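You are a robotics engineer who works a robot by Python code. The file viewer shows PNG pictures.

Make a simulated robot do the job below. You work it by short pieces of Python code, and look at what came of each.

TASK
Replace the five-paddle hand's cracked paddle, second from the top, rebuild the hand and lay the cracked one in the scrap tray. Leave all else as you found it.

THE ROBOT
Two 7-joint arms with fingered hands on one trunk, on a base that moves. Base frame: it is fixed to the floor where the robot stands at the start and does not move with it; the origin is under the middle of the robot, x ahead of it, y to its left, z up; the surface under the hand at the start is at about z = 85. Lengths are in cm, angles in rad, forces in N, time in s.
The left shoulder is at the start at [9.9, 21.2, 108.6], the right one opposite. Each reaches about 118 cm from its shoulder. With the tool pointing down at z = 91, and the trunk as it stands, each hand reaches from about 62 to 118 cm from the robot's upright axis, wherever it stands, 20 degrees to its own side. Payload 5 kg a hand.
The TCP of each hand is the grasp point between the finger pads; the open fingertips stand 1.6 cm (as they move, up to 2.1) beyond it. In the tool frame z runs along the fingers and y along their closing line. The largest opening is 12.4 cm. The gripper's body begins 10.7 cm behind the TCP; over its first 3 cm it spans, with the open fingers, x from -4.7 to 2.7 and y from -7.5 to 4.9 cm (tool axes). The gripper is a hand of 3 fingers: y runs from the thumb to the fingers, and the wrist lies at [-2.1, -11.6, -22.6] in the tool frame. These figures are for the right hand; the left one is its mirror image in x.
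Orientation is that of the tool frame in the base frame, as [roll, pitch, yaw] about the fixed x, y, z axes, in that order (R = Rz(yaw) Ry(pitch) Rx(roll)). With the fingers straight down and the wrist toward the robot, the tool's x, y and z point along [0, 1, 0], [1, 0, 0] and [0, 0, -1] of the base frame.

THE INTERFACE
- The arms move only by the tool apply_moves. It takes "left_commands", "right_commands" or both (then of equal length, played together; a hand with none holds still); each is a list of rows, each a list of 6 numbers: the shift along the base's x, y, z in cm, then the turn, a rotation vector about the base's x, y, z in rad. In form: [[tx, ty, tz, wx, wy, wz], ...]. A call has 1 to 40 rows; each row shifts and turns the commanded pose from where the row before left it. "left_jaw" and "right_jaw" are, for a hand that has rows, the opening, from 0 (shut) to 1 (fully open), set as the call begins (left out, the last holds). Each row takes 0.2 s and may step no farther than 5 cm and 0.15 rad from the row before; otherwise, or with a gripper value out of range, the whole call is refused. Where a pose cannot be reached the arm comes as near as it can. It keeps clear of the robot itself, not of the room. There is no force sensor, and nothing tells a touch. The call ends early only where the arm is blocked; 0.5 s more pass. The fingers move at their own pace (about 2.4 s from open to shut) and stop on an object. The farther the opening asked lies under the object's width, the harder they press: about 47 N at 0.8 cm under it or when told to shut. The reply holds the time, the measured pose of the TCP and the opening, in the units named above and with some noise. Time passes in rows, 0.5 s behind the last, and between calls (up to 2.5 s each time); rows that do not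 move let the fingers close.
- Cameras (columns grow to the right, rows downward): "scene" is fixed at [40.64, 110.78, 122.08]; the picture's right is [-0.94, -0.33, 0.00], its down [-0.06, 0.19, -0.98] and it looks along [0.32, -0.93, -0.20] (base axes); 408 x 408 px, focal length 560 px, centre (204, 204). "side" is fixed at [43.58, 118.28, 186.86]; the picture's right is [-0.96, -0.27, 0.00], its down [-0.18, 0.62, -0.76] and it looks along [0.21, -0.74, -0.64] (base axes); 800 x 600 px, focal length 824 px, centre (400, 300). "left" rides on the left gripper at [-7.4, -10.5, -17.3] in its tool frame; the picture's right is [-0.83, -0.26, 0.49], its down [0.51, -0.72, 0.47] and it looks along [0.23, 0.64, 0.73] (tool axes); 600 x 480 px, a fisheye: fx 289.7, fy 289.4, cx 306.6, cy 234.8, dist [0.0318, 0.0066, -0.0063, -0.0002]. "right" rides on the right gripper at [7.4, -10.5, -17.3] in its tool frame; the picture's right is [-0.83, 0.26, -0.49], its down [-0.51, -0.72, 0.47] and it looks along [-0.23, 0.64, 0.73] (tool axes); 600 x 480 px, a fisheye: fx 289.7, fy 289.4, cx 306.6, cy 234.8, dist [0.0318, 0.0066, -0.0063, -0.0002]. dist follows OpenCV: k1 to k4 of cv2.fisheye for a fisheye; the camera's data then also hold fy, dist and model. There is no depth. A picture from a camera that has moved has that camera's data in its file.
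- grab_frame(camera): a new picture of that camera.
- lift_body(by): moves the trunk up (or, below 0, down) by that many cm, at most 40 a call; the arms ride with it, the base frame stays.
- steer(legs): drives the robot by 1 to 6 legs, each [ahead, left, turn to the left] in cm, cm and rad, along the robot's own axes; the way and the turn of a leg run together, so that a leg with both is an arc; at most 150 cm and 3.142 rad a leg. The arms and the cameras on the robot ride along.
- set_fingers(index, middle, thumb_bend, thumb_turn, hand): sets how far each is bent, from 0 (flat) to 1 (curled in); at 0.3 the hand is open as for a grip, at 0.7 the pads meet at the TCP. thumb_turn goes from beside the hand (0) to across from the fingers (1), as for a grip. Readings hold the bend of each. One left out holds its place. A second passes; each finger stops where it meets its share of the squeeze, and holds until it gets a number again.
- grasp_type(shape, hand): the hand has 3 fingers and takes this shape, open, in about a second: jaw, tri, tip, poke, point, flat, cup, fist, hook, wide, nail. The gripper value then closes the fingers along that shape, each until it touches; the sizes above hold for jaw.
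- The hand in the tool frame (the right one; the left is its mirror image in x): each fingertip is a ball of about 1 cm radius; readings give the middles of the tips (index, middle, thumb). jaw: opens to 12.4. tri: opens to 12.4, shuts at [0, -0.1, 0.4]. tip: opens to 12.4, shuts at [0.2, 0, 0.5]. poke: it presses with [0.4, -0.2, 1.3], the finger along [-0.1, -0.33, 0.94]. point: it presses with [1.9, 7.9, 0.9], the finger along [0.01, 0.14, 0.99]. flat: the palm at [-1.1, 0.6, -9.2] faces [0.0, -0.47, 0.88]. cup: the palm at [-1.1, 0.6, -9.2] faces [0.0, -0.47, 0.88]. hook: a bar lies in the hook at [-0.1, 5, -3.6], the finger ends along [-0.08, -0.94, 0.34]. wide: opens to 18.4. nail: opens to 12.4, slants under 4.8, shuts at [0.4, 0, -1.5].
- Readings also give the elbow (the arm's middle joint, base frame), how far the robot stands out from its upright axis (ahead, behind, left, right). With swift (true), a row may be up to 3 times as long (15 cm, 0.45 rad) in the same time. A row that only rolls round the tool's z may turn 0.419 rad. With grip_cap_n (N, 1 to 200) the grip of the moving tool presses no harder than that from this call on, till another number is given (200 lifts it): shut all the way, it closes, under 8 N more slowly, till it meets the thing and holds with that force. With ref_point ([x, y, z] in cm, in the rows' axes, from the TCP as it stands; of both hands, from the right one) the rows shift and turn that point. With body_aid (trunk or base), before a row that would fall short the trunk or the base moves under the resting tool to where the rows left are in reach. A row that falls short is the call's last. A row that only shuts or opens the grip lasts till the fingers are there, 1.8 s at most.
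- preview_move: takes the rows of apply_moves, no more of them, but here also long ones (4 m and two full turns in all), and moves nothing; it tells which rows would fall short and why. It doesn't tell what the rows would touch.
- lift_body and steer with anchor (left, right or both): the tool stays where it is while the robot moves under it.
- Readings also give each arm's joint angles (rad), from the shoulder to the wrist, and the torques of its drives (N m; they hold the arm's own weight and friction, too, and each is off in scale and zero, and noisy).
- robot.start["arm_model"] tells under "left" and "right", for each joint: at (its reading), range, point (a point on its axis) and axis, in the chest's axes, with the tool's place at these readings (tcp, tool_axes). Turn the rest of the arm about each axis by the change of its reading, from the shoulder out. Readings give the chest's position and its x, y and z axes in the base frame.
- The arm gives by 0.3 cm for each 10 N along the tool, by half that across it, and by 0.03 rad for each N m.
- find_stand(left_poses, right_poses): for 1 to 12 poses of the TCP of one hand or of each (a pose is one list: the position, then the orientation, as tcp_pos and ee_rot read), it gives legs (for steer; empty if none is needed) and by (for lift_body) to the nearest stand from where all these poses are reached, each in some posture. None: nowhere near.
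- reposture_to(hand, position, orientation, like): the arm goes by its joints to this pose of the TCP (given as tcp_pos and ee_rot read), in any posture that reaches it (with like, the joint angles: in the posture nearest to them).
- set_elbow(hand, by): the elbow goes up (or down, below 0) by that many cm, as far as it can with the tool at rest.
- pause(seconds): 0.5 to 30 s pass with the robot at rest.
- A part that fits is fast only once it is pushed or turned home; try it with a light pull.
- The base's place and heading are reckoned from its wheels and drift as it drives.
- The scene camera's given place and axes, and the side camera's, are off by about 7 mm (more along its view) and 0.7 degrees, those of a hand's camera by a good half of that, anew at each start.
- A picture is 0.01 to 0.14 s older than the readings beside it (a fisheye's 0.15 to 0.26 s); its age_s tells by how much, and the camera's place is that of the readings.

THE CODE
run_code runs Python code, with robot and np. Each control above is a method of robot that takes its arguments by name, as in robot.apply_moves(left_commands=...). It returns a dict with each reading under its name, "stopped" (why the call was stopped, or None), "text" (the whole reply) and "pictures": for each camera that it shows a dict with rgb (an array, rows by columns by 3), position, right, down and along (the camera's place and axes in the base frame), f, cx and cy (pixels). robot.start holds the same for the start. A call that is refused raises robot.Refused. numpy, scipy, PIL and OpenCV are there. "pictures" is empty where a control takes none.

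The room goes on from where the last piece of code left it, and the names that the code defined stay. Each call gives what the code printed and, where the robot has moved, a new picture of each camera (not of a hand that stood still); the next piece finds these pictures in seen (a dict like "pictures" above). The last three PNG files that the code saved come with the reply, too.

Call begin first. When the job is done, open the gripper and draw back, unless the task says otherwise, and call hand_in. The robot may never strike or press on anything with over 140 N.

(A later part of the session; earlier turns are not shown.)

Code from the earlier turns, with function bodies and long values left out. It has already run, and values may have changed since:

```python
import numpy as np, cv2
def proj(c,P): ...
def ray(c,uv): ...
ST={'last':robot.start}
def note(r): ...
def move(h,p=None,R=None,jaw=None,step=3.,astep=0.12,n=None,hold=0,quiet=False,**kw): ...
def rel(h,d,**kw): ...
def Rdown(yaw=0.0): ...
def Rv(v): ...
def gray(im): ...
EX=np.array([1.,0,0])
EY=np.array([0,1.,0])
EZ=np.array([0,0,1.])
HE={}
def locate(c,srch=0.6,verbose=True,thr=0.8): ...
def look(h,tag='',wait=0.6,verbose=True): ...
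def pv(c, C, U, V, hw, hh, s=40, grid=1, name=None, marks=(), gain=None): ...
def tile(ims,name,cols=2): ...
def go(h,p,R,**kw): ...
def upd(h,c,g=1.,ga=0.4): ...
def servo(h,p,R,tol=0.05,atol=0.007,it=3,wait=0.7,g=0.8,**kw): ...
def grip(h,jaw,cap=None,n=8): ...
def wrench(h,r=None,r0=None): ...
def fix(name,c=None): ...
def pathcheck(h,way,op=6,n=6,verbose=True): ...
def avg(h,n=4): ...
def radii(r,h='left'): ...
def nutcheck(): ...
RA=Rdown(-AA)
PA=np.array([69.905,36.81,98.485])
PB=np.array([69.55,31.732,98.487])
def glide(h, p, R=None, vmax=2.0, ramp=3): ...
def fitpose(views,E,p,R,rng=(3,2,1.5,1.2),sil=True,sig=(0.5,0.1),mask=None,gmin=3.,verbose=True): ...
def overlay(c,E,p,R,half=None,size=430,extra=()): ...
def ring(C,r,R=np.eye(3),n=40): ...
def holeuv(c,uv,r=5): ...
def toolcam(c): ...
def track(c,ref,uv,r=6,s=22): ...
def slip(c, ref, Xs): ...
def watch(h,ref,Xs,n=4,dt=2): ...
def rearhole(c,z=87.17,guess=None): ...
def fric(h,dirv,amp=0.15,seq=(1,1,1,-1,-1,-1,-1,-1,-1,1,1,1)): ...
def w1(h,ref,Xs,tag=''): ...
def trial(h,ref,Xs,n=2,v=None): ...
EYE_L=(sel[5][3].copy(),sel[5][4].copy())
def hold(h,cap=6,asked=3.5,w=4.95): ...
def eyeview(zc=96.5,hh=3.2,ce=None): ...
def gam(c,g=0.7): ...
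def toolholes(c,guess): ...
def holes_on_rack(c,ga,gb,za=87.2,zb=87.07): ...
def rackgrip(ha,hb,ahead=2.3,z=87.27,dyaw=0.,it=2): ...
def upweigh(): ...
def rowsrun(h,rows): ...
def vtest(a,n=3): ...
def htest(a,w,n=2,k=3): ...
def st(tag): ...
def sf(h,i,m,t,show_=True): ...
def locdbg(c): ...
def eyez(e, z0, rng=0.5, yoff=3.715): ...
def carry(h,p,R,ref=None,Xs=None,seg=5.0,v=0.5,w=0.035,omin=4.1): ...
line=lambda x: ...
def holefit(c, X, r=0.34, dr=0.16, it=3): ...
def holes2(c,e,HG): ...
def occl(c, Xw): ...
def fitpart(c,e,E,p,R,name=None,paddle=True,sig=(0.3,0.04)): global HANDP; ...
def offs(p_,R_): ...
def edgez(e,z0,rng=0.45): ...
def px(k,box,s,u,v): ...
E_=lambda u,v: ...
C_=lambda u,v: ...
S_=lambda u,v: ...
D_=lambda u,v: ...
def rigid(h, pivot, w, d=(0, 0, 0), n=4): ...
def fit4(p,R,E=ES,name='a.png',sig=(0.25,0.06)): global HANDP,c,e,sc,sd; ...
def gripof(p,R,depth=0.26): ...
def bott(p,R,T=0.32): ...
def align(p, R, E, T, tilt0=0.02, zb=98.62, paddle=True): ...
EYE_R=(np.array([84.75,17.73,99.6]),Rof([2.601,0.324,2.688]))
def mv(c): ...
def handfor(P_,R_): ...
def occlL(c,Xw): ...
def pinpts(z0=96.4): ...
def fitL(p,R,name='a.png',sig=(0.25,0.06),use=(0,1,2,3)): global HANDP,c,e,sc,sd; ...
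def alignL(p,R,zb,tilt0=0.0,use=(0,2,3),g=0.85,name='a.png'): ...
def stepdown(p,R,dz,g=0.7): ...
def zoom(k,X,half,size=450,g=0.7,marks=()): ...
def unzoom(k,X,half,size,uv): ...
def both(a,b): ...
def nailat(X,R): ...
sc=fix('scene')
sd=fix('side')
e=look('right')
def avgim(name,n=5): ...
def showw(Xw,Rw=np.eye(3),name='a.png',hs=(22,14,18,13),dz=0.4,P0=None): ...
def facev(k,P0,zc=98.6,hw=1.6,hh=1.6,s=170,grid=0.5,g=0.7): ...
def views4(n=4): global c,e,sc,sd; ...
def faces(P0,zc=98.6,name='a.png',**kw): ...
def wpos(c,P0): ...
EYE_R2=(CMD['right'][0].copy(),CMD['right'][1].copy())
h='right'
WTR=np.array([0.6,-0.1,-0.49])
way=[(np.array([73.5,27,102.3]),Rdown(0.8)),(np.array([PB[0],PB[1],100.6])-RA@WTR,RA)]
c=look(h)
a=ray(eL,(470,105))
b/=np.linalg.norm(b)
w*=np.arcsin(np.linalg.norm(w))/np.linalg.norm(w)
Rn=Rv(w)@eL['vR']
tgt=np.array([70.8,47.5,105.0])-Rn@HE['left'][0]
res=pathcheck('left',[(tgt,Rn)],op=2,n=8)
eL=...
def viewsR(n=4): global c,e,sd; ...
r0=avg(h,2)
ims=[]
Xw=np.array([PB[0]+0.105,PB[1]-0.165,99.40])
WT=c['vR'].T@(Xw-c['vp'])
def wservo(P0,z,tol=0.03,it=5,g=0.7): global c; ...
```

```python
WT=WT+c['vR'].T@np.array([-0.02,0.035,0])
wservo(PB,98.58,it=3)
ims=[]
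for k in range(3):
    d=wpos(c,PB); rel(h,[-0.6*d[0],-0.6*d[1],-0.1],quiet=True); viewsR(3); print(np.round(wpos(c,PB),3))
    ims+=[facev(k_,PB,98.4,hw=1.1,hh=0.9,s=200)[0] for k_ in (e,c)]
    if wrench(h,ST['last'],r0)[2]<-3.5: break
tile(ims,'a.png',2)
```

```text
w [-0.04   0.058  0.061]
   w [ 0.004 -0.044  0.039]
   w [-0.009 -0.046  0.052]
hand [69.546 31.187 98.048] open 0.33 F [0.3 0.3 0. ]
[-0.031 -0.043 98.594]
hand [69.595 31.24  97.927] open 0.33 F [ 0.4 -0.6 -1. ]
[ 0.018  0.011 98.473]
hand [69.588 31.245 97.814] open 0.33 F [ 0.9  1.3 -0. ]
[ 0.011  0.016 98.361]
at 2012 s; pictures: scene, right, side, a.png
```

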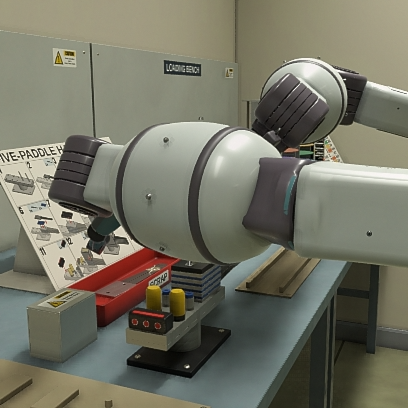

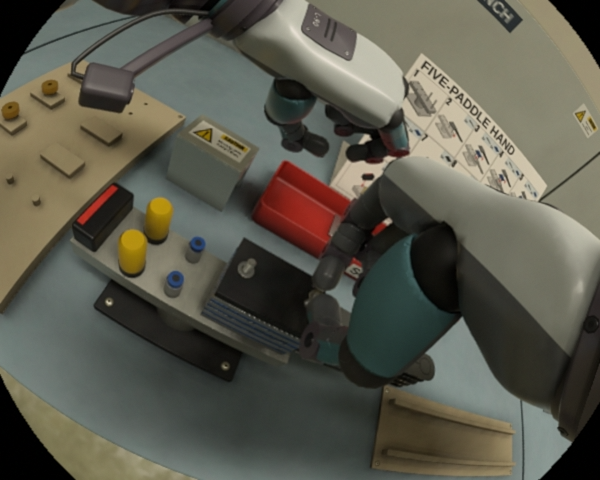

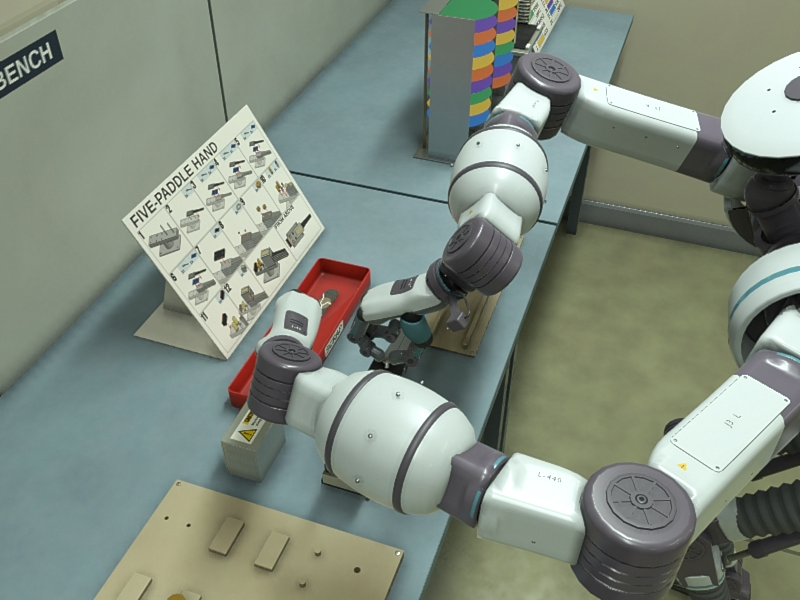

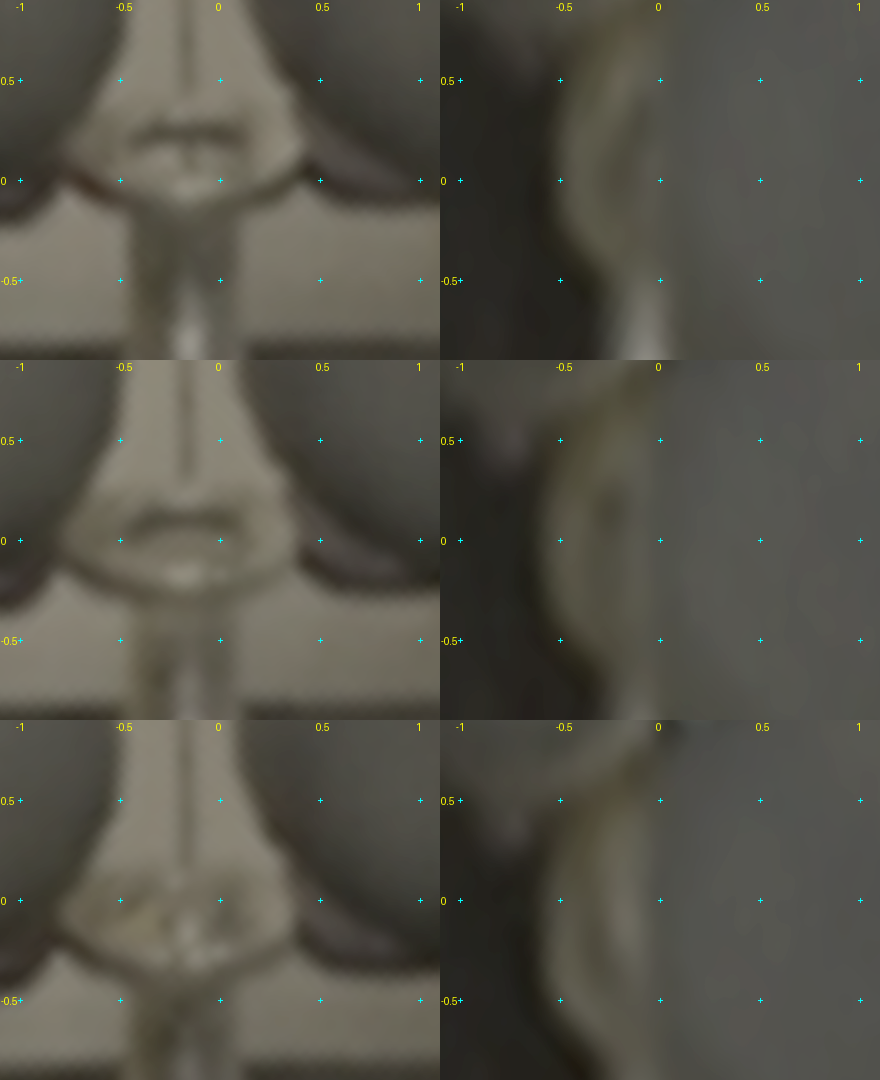

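```python
ims=[]
for k in range(3):
    d=wpos(c,PB); rel(h,[-0.6*d[0]-0.01,-0.6*d[1],-0.12],quiet=True); viewsR(3); print(np.round(wpos(c,PB),3))
    ims+=[facev(k_,PB,98.2,hw=1.1,hh=0.9,s=200)[0] for k_ in (e,c)]
    if wrench(h,ST['last'],r0)[2]<-3.5: break
tile(ims,'a.png',2)
```

```text
hand [69.603 31.258 97.705] open 0.33 F [ 1.3  1.5 -0.8]
[ 0.026  0.029 98.252]
hand [69.529 31.21  97.565] open 0.33 F [ 0.5  1.9 -0.2]
[-0.048 -0.02  98.112]
hand [69.518 31.22  97.455] open 0.33 F [-0.3 -0.1 -1.2]
[-0.059 -0.009 98.002]
at 2015 s; pictures: scene, right, side, a.png
```

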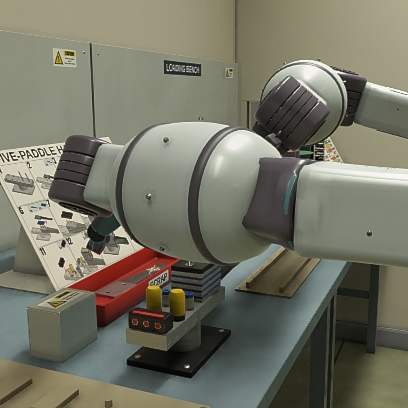

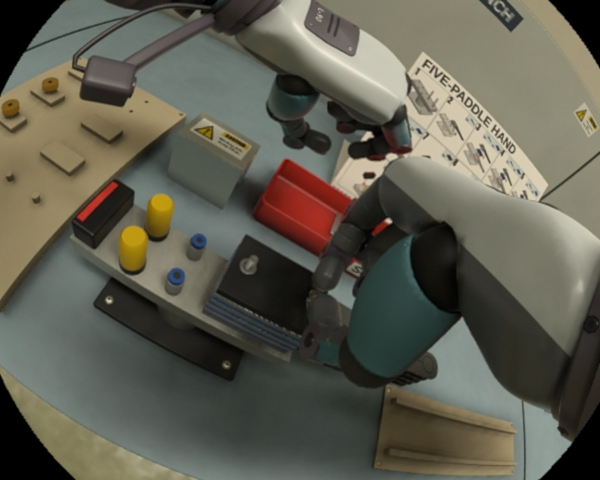

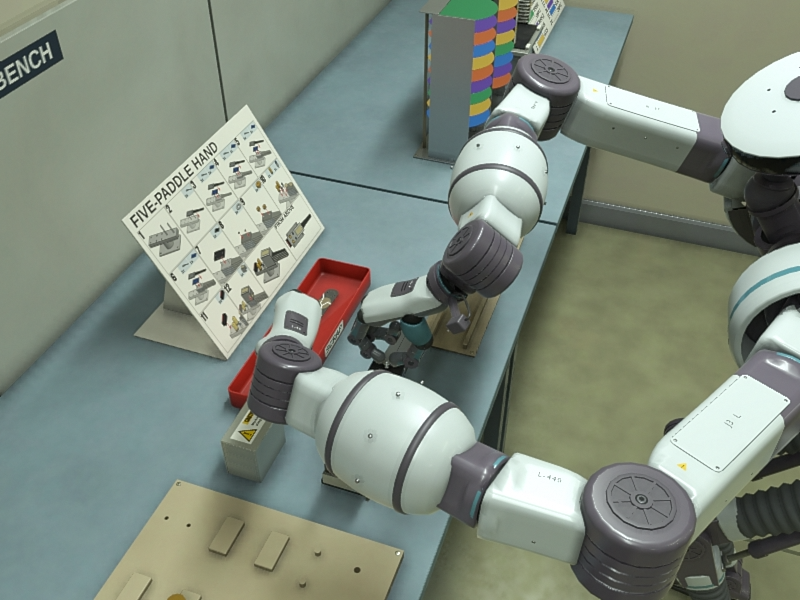

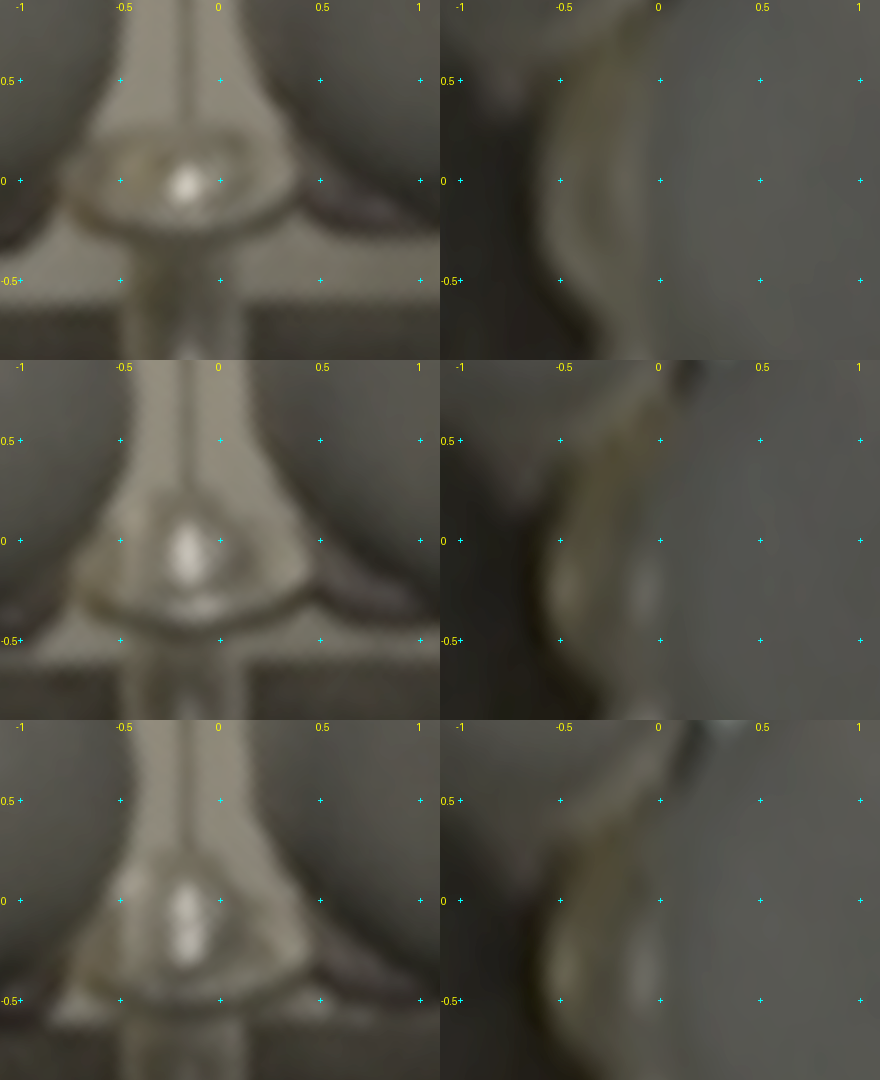

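```python
grip(h,1.6/12.4,200,n=6)
rel(h,[0,0,4],step=0.7,quiet=True); viewsR(3)
tile([facev(k,P_,97.7,hw=1.6,hh=1.4,s=160)[0] for P_ in (PB,PA) for k in (e,c)],'a.png')
```

```text
grip right open 1.47 tips [[0.45, 1.81, -1.45], [-1.34, -0.3, -5.71], [0.31, -2.05, -1.63]] bend [0.73, 0.93, 0.5, 1.0] pos [69.4, 31.18, 97.44]
hand [ 69.621  31.229 101.341] open 1.48 F [ 1.4 -1.2 -2.1]
at 2019 s; pictures: scene, right, side, a.png
```

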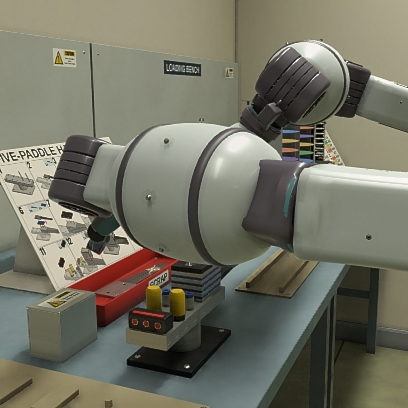

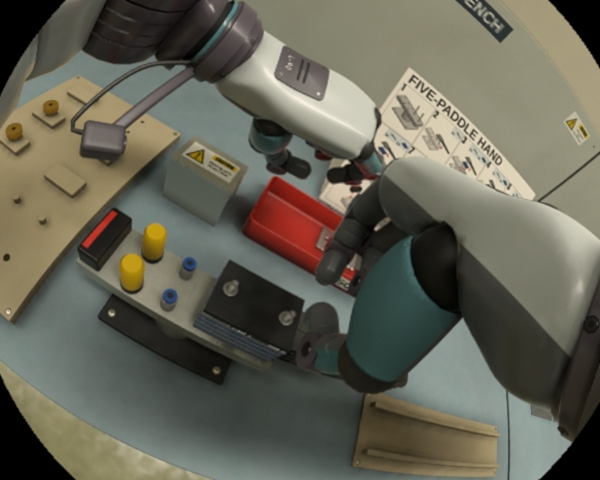

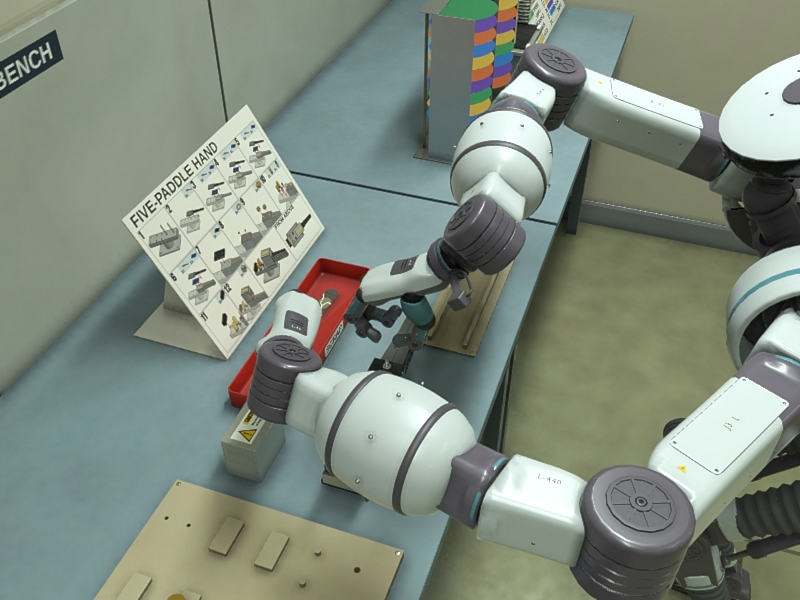

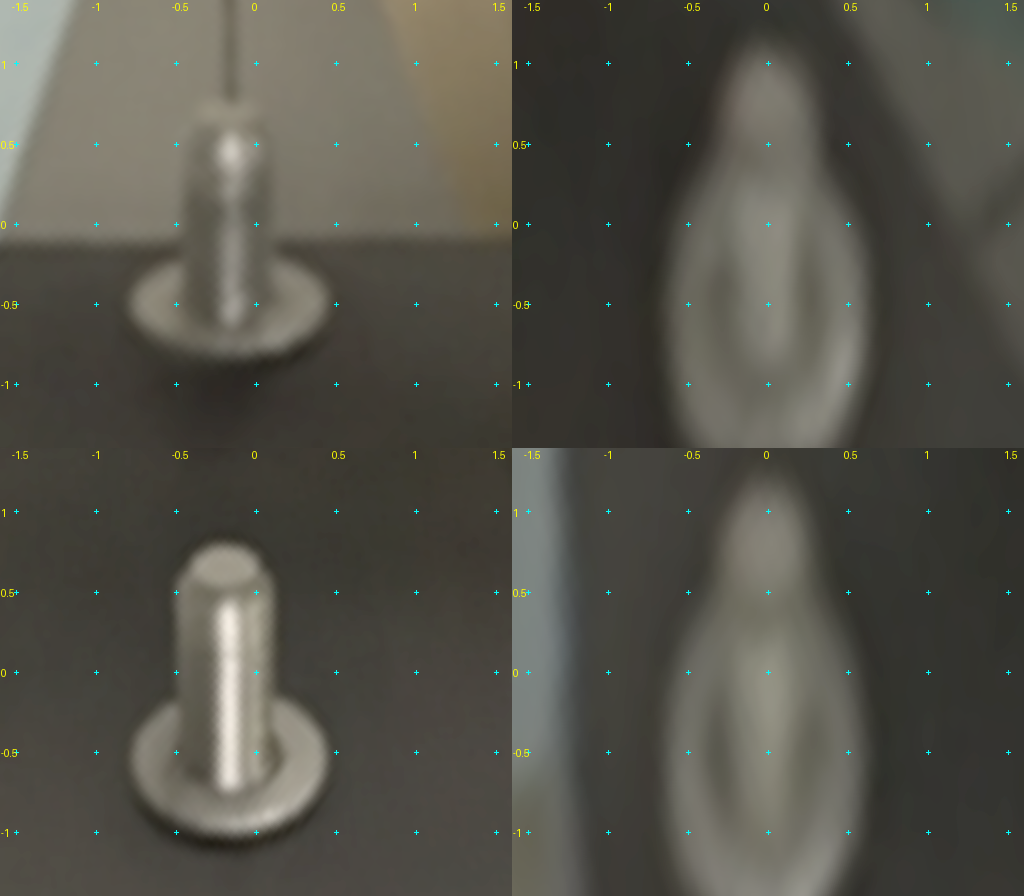

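```python
way=[(np.array([93,47,105.]),EYE_L[1]),(np.array([84,62,103.]),Rdown(-0.8)),(np.array([80,72,97.]),RA)]
res=pathcheck('left',way,op=3); assert res[:,1].min()>2 and res[:,0].min()>1.5 and res[:,2].max()<0.05
glide('left',*way[0],vmax=1.6); glide('left',*way[1]); 
note(robot.grasp_type(shape='tri',hand='left')); grip('left',4.0/12.4,200,n=8)
glide('left',*way[2])
way=[(np.array([75,22,104.]),Rdown(0.6)),(EYE_R[0]+[0,0,2.],EYE_R[1])]
res=pathcheck('right',way,op=3); assert res[:,1].min()>2 and res[:,0].min()>1.5 and res[:,2].max()<0.05
glide('right',*way[0]); glide('right',*way[1])
note(robot.grasp_type(shape='tri',hand='right')); grip('right',1.1/12.4,200,n=10)
move('right',*EYE_R2,step=1.5); eR2=look('right')
h='left'; c=look(h); upd(h,c,1.0,0.8); sd=fix('side')
NA0=np.array([79.0,72.65,88.78]); NB0=np.array([86.03,72.24,88.78])
tile([pv(k,X,EX,EY,2.5,2.5,s=100,grid=0.5,gain=0.7) for k in (c,sd) for X in (NA0,NB0)],'a.png')
```

```text
leg box 4.8 other 5.9 ik 0.00 [-0.67  2.02  1.4   1.23  2.55 -0.84 -1.63]
  leg box 9.8 other 13.1 ik 0.00 [-0.46  2.11  1.13  0.89  2.31 -1.34 -1.01]
  leg box 8.0 other 17.9 ik 0.00 [-0.31  1.88  0.94  1.19  1.89 -0.99 -0.24]
grip left open 4.15 tips [[-1.21, 2.96, 0.56], [1.21, 2.83, 0.48], [0.02, -3.11, 0.29]] bend [0.57, 0.57, 0.56, 1.0] pos [84.0, 61.89, 102.85]
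  leg box 1.8 other 24.9 ik 0.00 [ 2.45  0.23 -1.48  1.61  1.34 -1.26  0.85]
  leg box 5.4 other 28.3 ik 0.00 [ 2.26  0.48 -1.5   1.68  1.21 -0.5   0.1 ]
grip right open 1.23 tips [[1.17, 1.52, 0.56], [-1.16, 1.57, 0.4], [0.05, -1.7, 0.38]] bend [0.67, 0.67, 0.66, 1.0] pos [84.87, 17.65, 101.6]
right t 2046.7 pos [85.92 31.39 98.4 ] rpy [2.608, 0.322, 2.695] open 1.23 err [ 0.37  0.66 -0.9 ] [-0.005  0.005  0.005]
loc right 4 res 0.06 tcp [85.872 31.421 98.361] vis-read [-0.04  0.04 -0.07] [-0.002 -0.     0.002]
loc left 10 res 0.07 tcp [80.019 71.898 96.886] vis-read [ 0.05 -0.   -0.1 ] [-0.001 -0.    -0.001]
at 2048 s; pictures: scene, right, left, side, a.png
```

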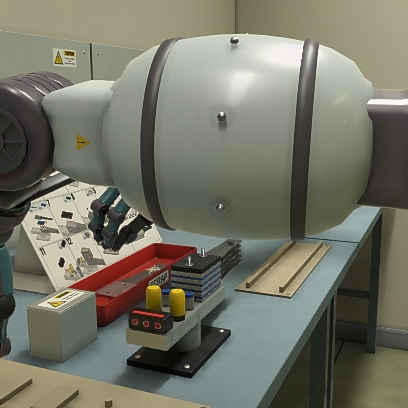

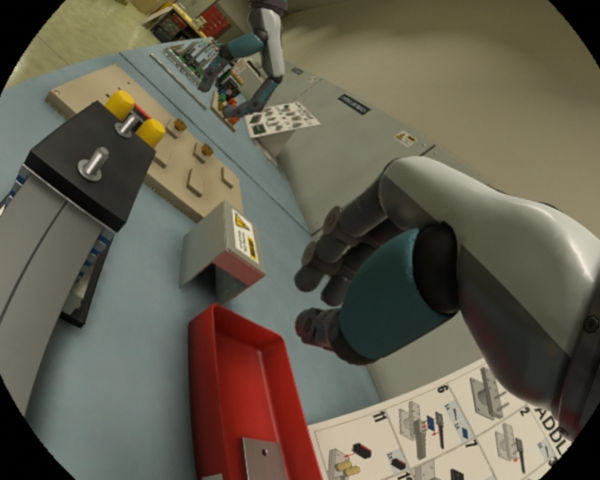

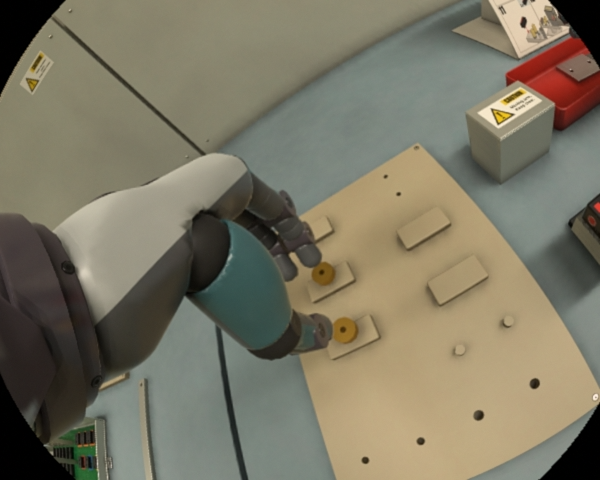

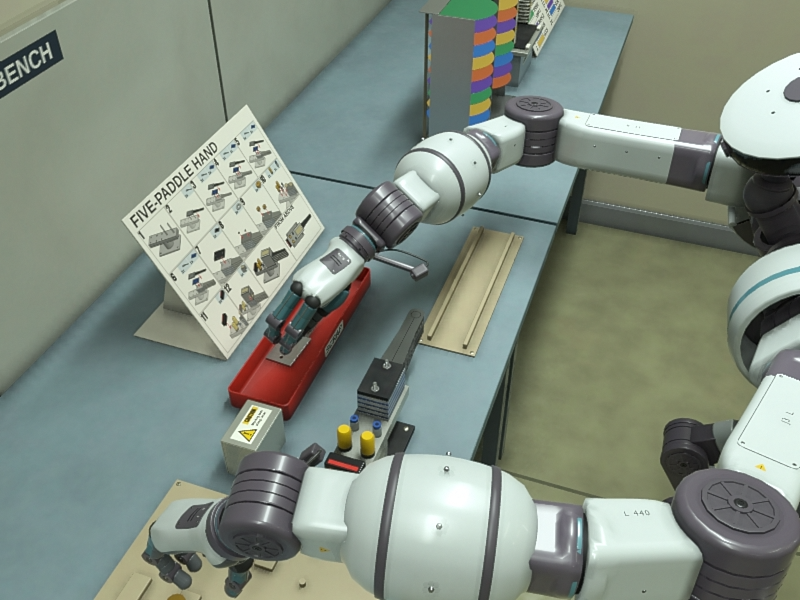

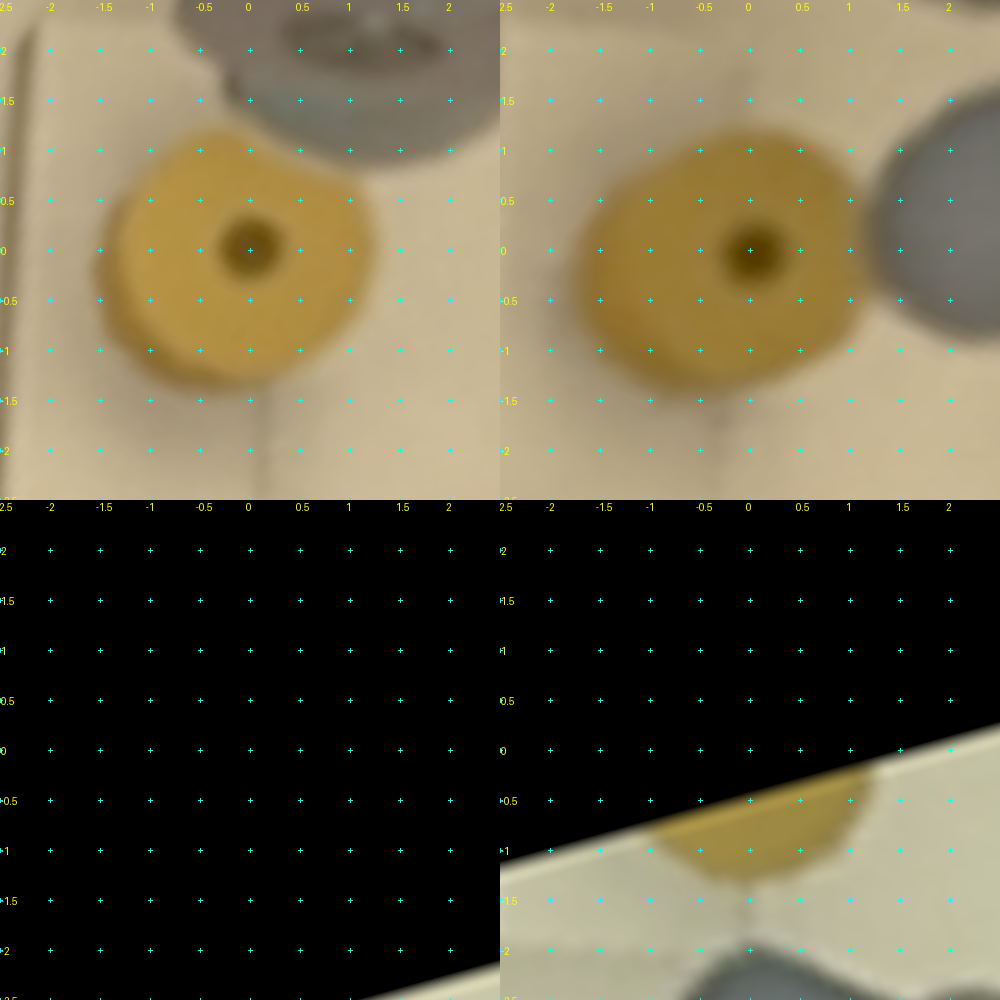

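```python
NB0=np.array([86.06,72.21,88.78]); NA0=np.array([79.0,72.67,88.78])
glide(h,NB0+[-0.1,0,4],RA,vmax=1.5); c=look(h); upd(h,c,1.0,0.6)
grip(h,3.6/12.4,200,n=4)
c=servo(h,NB0+[-0.1,0,1.3],RA,step=0.7,tol=0.06,it=2); r0=avg(h,2)
I1=pv(c,NB0,EX,EY,2.5,2.5,s=100,grid=0.5,gain=0.7)
upd(h,c,0.8,0.3); go(h,NB0+[-0.1,0,0.08],RA,step=0.4,quiet=True); c=look(h); print(np.round(wrench(h,ST['last'],r0),1))
grip(h,2.7/12.4,4,n=3); grip(h,2.1/12.4,4,n=3); r=grip(h,0.07,7,n=5); print(radii(r))
c=look(h); I2=pv(c,NB0,EX,EY,2.5,2.5,s=100,grid=0.5,gain=0.7)
tile([I1,I2],'a.png')
```

```text
loc left 4 res 0.10 tcp [86.04  72.164 92.702] vis-read [ 0.03 -0.05  0.07] [-0.001 -0.001 -0.   ]
grip left open 3.57 tips [[-1.19, 2.78, 0.51], [1.17, 2.62, 0.49], [-0.03, -2.77, 0.33]] bend [0.58, 0.59, 0.59, 1.0] pos [86.0, 72.21, 92.63]
 servo left n 4 err [-0.121  0.016  0.161] [0.008 0.003 0.001] read-vis [-0.06  0.01 -0.04]
 servo left n 4 err [-0.031  0.059  0.064] [-0.004  0.001  0.   ] read-vis [0.05 0.06 0.01]
 servo left n 4 err [-0.029  0.047 -0.044] [-0.003  0.001  0.001] read-vis [ 0.09 -0.09  0.07]
loc left 4 res 0.08 tcp [85.969 72.209 88.899] vis-read [-0.02 -0.05 -0.  ] [-0.    -0.    -0.001]
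[-0.8  1.2  0.5 -0.3 -0.2 -0.2]
grip left open 2.65 tips [[-1.3, 2.32, 0.45], [1.2, 2.33, 0.36], [0.01, -2.35, 0.38]] bend [0.61, 0.61, 0.62, 1.0] pos [85.98, 72.26, 88.91]
grip left open 2.17 tips [[-1.15, 1.92, 0.45], [1.2, 2.07, 0.32], [-0.03, -1.87, 0.34]] bend [0.64, 0.63, 0.63, 1.0] pos [85.98, 72.25, 88.93]
grip left open 1.93 tips [[-1.19, 1.85, 0.52], [1.25, 2.01, 0.37], [-0.07, -1.84, 0.29]] bend [0.65, 0.64, 0.64, 1.0] pos [85.97, 72.25, 88.92]
[2.2  2.37 1.84]
loc left 4 res 0.08 tcp [85.968 72.195 88.897] vis-read [0.03 0.01 0.04] [-0.    -0.001 -0.   ]
at 2062 s; pictures: scene, left, side, a.png
```

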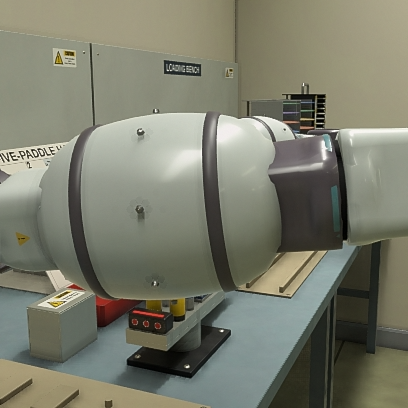

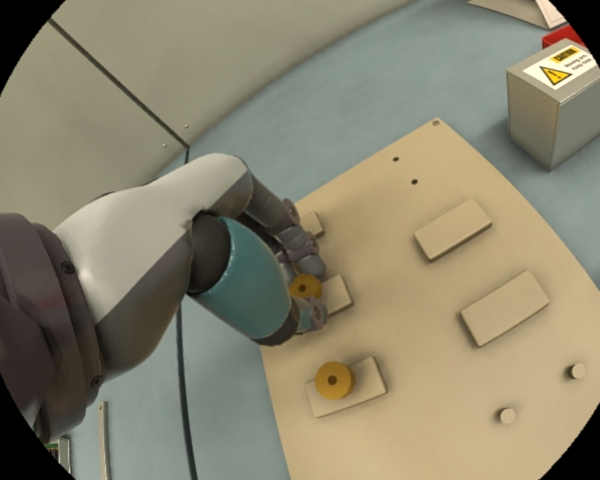

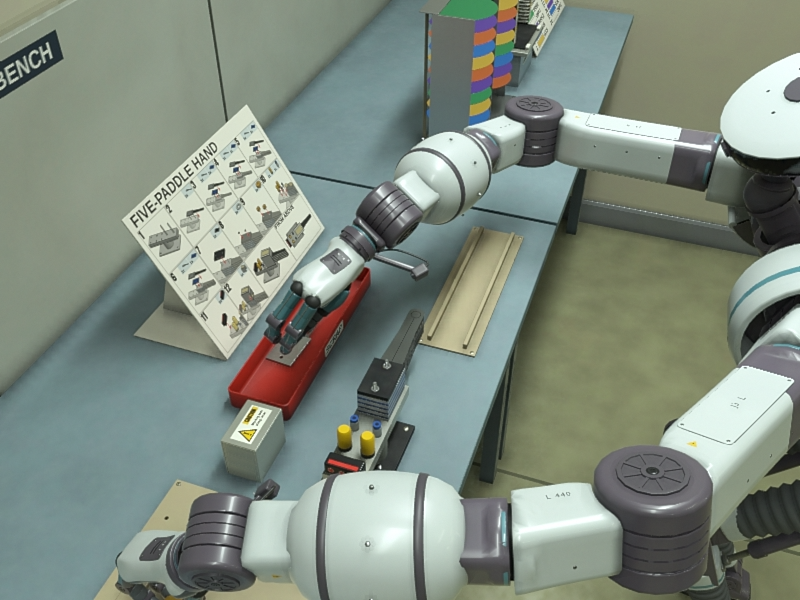

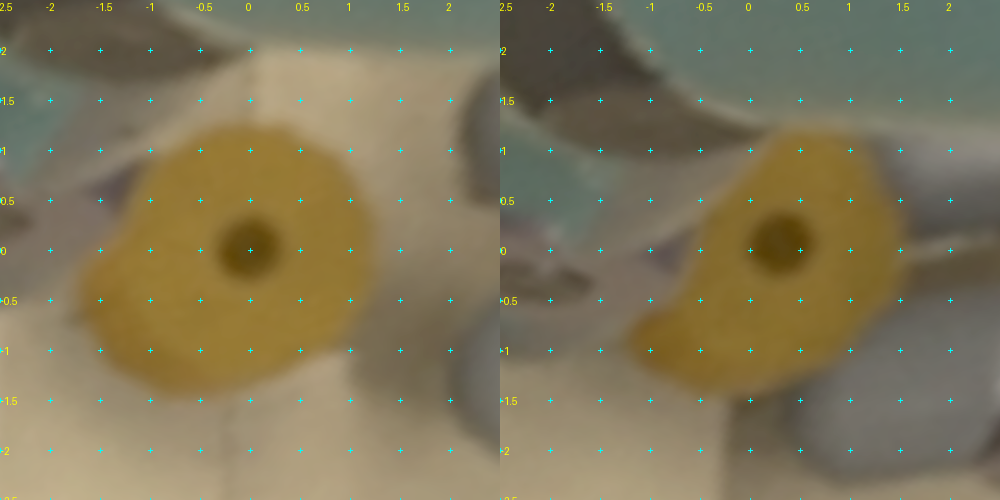

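```python
ref=c; Xn=NB0+[0.3,0.06,0]; NT=c['vR'].T@(Xn-c['vp']); print(NT); XN=[NT]
upd(h,c,1.0,0.5)
rel(h,[0,0,1.0],n=4,quiet=True); c=look(h); print(slip(c,ref,XN),ST['last']['left_opening'])
assert abs(slip(c,ref,XN)[0][1])<0.2
way=[(np.array([83,64,94.]),RA),(np.array([76,50,101.5]),RA),(np.array([70,38,102.]),RA),(np.array([PB[0],PB[1],101.2])-RA@NT,RA)]
res=pathcheck(h,way,op=2); assert res[:,1].min()>1 and res[:,2].max()<0.05
for p1,R1_ in way[:3]: carry(h,p1,R1_,ref,XN,v=0.7,seg=8,omin=1.5)
c=look(h); upd(h,c,1.0,0.6)
carry(h,*way[3],ref,XN,v=0.5,seg=8,omin=1.5)
eF=dict(eR2); r0=avg(h,2); views4(); faces(PB,99.6,hw=2.2,hh=2.2,s=120)
```

```text
[0.102 0.385 0.117]
loc left 4 res 0.06 tcp [86.    72.18  89.859] vis-read [-0.02 -0.01 -0.  ] [-0.    -0.    -0.001]
[(1.0, 0.008, -0.09)] 1.7
  leg box 1.5 other 23.2 ik 0.00 [-0.33  1.93  0.89  1.32  1.82 -0.88 -0.05]
  leg box 1.1 other 13.0 ik 0.00 [-0.11  1.86  0.89  1.73  1.59 -1.05  0.36]
  leg box 1.8 other 6.0 ik 0.00 [-0.05  1.87  0.91  2.02  1.47 -1.12  0.69]
  leg box 1.4 other 3.6 ik 0.00 [-0.07  1.96  0.91  2.1   1.44 -1.11  0.86]
  carry 2066.0 [84.64, 68.18, 91.87] 1.8 [(0.97, -0.059, -0.36)]
  carry 2067.9 [83.11, 63.98, 93.86] 1.8 [(0.97, -0.058, -0.34)]
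  carry 2070.3 [80.73, 59.33, 96.34] 1.8 [(0.98, -0.06, -0.37)]
  carry 2072.5 [78.4, 54.67, 99.01] 1.8 [(0.98, -0.06, -0.41)]
  carry 2074.8 [76.0, 49.94, 101.44] 1.8 [(0.97, -0.064, -0.4)]
  carry 2077.1 [73.08, 43.95, 101.55] 1.8 [(0.98, -0.066, -0.45)]
  carry 2079.5 [69.97, 37.86, 101.9] 1.8 [(0.96, -0.097, -0.33)]
loc left 12 res 0.09 tcp [ 70.073  37.94  101.822] vis-read [ 0.08  0.05 -0.07] [-0.001 -0.     0.   ]
  carry 2083.1 [69.07, 31.61, 101.27] 1.8 [(0.94, -0.09, -0.15)]
hand [ 69.209  31.625 101.334] open 1.76 F [-0.5 -0.2 -0.4]
at 2085 s; pictures: scene, left, side, a.png
```

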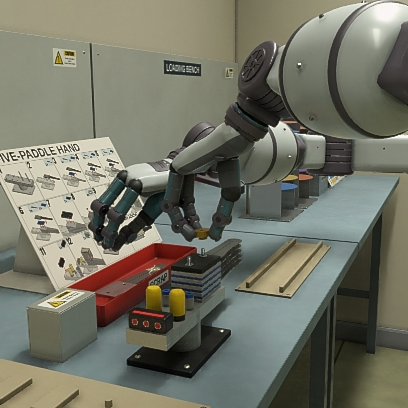

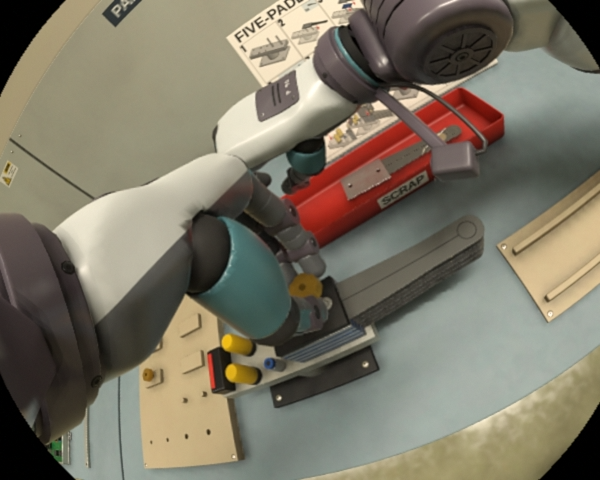

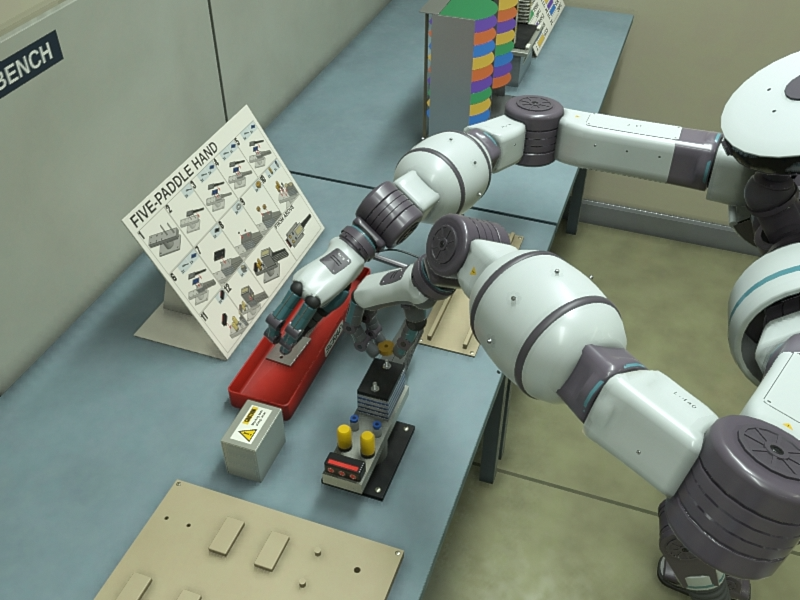

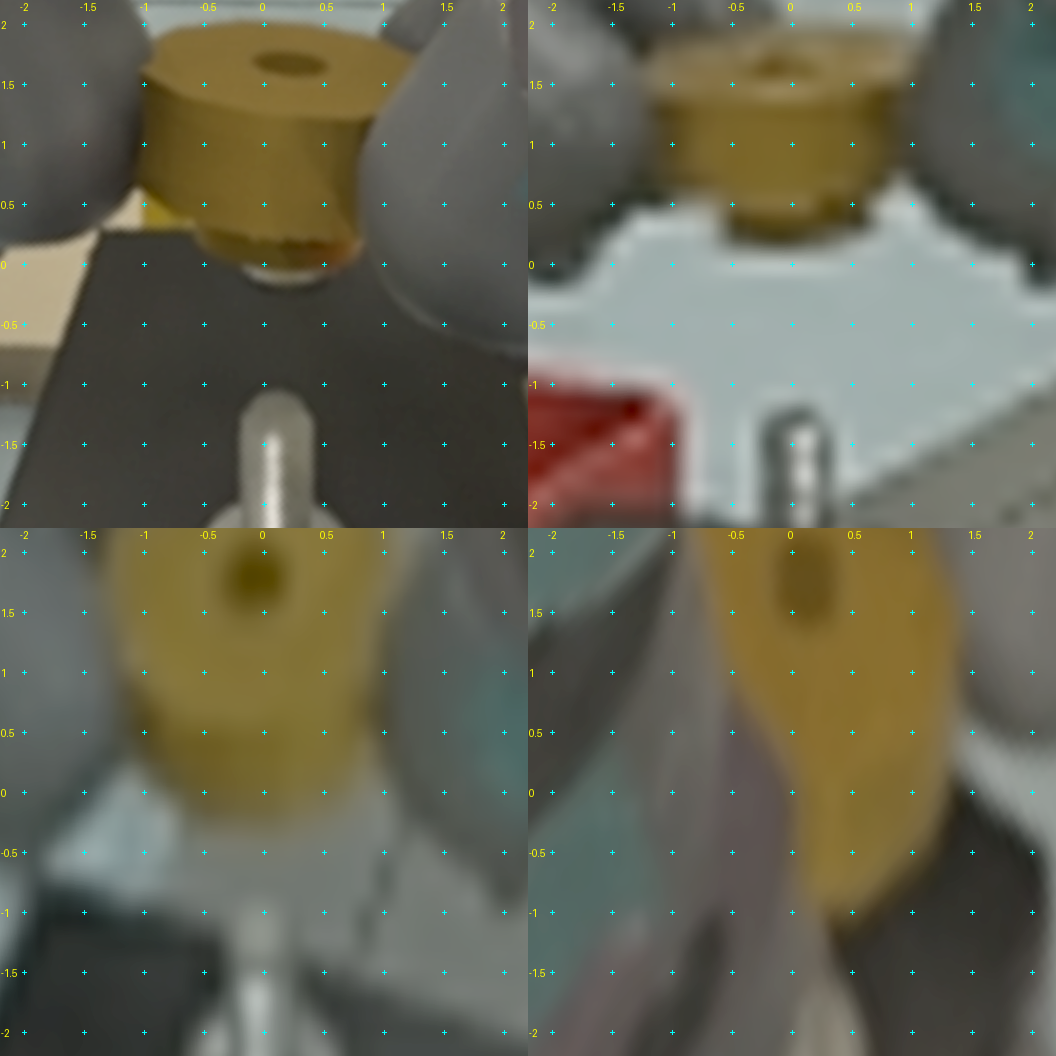

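```python
def circ_edges(r,z,ns,n=24):
    E=[]
    for i in range(n):
        a,b=2*np.pi*i/n,2*np.pi*(i+1)/n; m=(a+b)/2; rad=(np.cos(m),np.sin(m),0); k=1/np.cos(np.pi/n)**0.75
        E.append(((r*k*np.cos(a),r*k*np.sin(a),z),(r*k*np.cos(b),r*k*np.sin(b),z),[rad if q=='r' else q for q in ns]))
    return E
EN=circ_edges(1.29,0,[(0,0,1),'r'])+circ_edges(1.29,-0.9,[(0,0,-1),'r'])+circ_edges(0.64,-1.42,[(0,0,-1),'r'],14)+circ_edges(0.3,0,[(0,0,1),(0,0,1)],10)
def occlN(cc,X,Xw,p,R):
    T=c['tips']; S=[np.r_[t,1.12] for t in T]+[np.r_[t+[0,0.7,-0.7],1.15] for t in T[:2]]+[np.r_[t+[0,1.5,-1.5],1.2] for t in T[:2]]+[np.r_[T[2]+[0,-0.5,-1],1.2],np.r_[T[2]+[0,-0.9,-2.1],1.5],np.r_[T[2]+[0,-1.3,-4],1.4],np.r_[T[2]+[0,-1.7,-6.3],2.1],[0,-3.6,-8,2.4]]
    S=np.array(S); W=c['vp']+S[:,:3]@c['vR'].T; o=cc['position']; D=Xw-o; L=np.linalg.norm(D,axis=1); D=D/L[:,None]
    t=np.clip(D@(W-o).T,0,L[:,None]); d=np.linalg.norm(o+t[...,None]*D[:,None,:]-W[None],axis=2); ok=(d>S[:,3]).all(1)
    v=R.T@(o-p); hub=X[:,2]<-1.3
    for zz in (-0.9,):
        s=(zz-X[:,2])/(v[2]-X[:,2]); Q=X+s[:,None]*(v-X); ok&=~(hub&(np.hypot(Q[:,0],Q[:,1])<1.36))
    return ok
def fitN(p,R,P0,name='a.png',sig=(0.2,[0.08,0.08,0.001]),V_=None):
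    V_=V_ or [c,e,sc,sd]
    p,R=fitpose(V_,EN,p,R,rng=(2.5,2,1.5,1.2),sil=False,sig=sig,mask=lambda k,cc,X,Xw: occlN(cc,X,Xw,p,R),gmin=2.)
    b=p+R@[0,0,-1.42]; print('  nut bottom - pin',np.round(b-[P0[0],P0[1],0],3),'top',np.round(p-[P0[0],P0[1],0],3),'axis',np.round(R[:2,2],3))
    if name: tile([overlay(k,EN,p,R,size=520,extra=pinpts(97.2)) for k in V_],name,2)
    return p,R
# right eye: bias against the front pin
def pincol(k,P0,z0,z1):
    v=np.array([P0[0],P0[1],98.])-k['position']; v[2]=0; v/=np.linalg.norm(v); U=np.cross(v,EZ); a=np.arange(-0.6,0.601,0.01)
    Pp=np.array([P0[0],P0[1],0])+a[None,:,None]*U+np.linspace(z0,z1,8)[:,None,None]*EZ; uv=proj(k,Pp).astype(np.float32)
    g=cv2.remap(gray(k['rgb']),uv[...,0],uv[...,1],cv2.INTER_CUBIC).mean(0); d=np.abs(np.gradient(g)); out=[]
    for s in (-1,1):
        m=(np.abs(a-s*0.3)<0.2)&(s*a>0); return_=None
        j=np.where(m)[0]; out.append((a[j],d[j]))
    return U,a,g
U,a,g=pincol(e,PB,97.75,98.15); print(np.round(g[::4]).astype(int),a[::4][[0,-1]])
eF['position']=np.array(eF['position'])-0.105*U; e['position']=eF['position']
pn,Rn=fitN(c['vp']+c['vR']@NT,np.eye(3),PB)
```

```text
[ 32  31  32  32  31  31  31  30  29  33  57  81  90  94  99 128 167 177 140  98  80  78  79  81  77  55  30  24  26  26  26] [-0.6  0.6]
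fit [ 69.668  31.673 101.286] rot [-0.021  0.074  0.   ] [(42, 0.16), (62, 0.19), (55, 0.16), (56, 0.24)]
  nut bottom - pin [ 0.013 -0.088 99.87 ] top [  0.118  -0.059 101.286] axis [0.074 0.021]
at 2085 s; pictures: a.png
```

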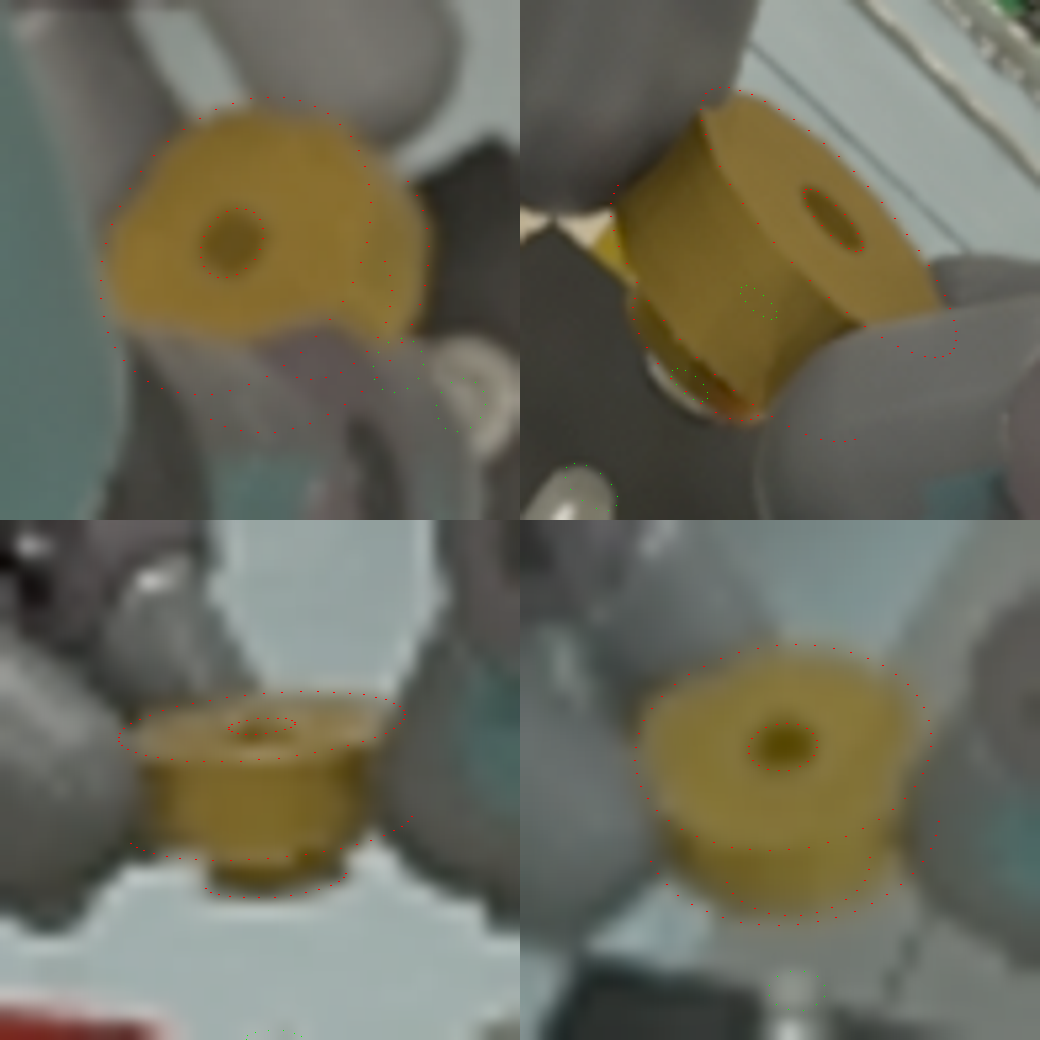

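```python
EN=circ_edges(1.26,0,[(0,0,1),'r'])+circ_edges(1.26,-0.9,[(0,0,-1),'r'])+circ_edges(0.63,-1.42,[(0,0,-1),'r'],14)+circ_edges(0.3,0,[(0,0,1),(0,0,1)],10)
def alignN(p,R,P0,zb,ga=0.85,g=0.9,name=None,n=3):
    b=p+R@[0,0,-1.42]; w=np.cross(R[:,2],EZ)*ga; d=np.r_[g*(np.array(P0[:2])-b[:2]),zb-b[2]]
    rigid(h,b,w,d,n=max(2,int(abs(d[2])/0.25))); views4(n)
    return fitN(b+Rv(w)@(p-b)+d,Rv(w)@R,P0,name)
upd(h,c,1.0,0.5)
pn,Rn=alignN(pn,Rn,PB,99.0)
pn,Rn=alignN(pn,Rn,PB,98.65,ga=0.6,name='a.png')
```

```text
hand [ 69.058  31.706 100.442] open 1.88 F [ 1.9 -2.3 -1.1]
fit [ 69.477  31.705 100.422] rot [ 0.054 -0.002  0.   ] [(41, 0.38), (57, 0.21), (59, 0.27), (56, 0.19)]
  nut bottom - pin [-0.07   0.049 99.004] top [ -0.073  -0.027 100.422] axis [-0.002 -0.054]
hand [ 69.197  31.647 100.154] open 1.88 F [-1.2 -1.7 -2.4]
fit [ 69.602  31.67  100.154] rot [0.032 0.001 0.   ] [(42, 0.37), (56, 0.29), (56, 0.28), (54, 0.11)]
  nut bottom - pin [ 0.05  -0.016 98.735] top [  0.052  -0.062 100.154] axis [ 0.001 -0.032]
at 2088 s; pictures: scene, left, side, a.png
```

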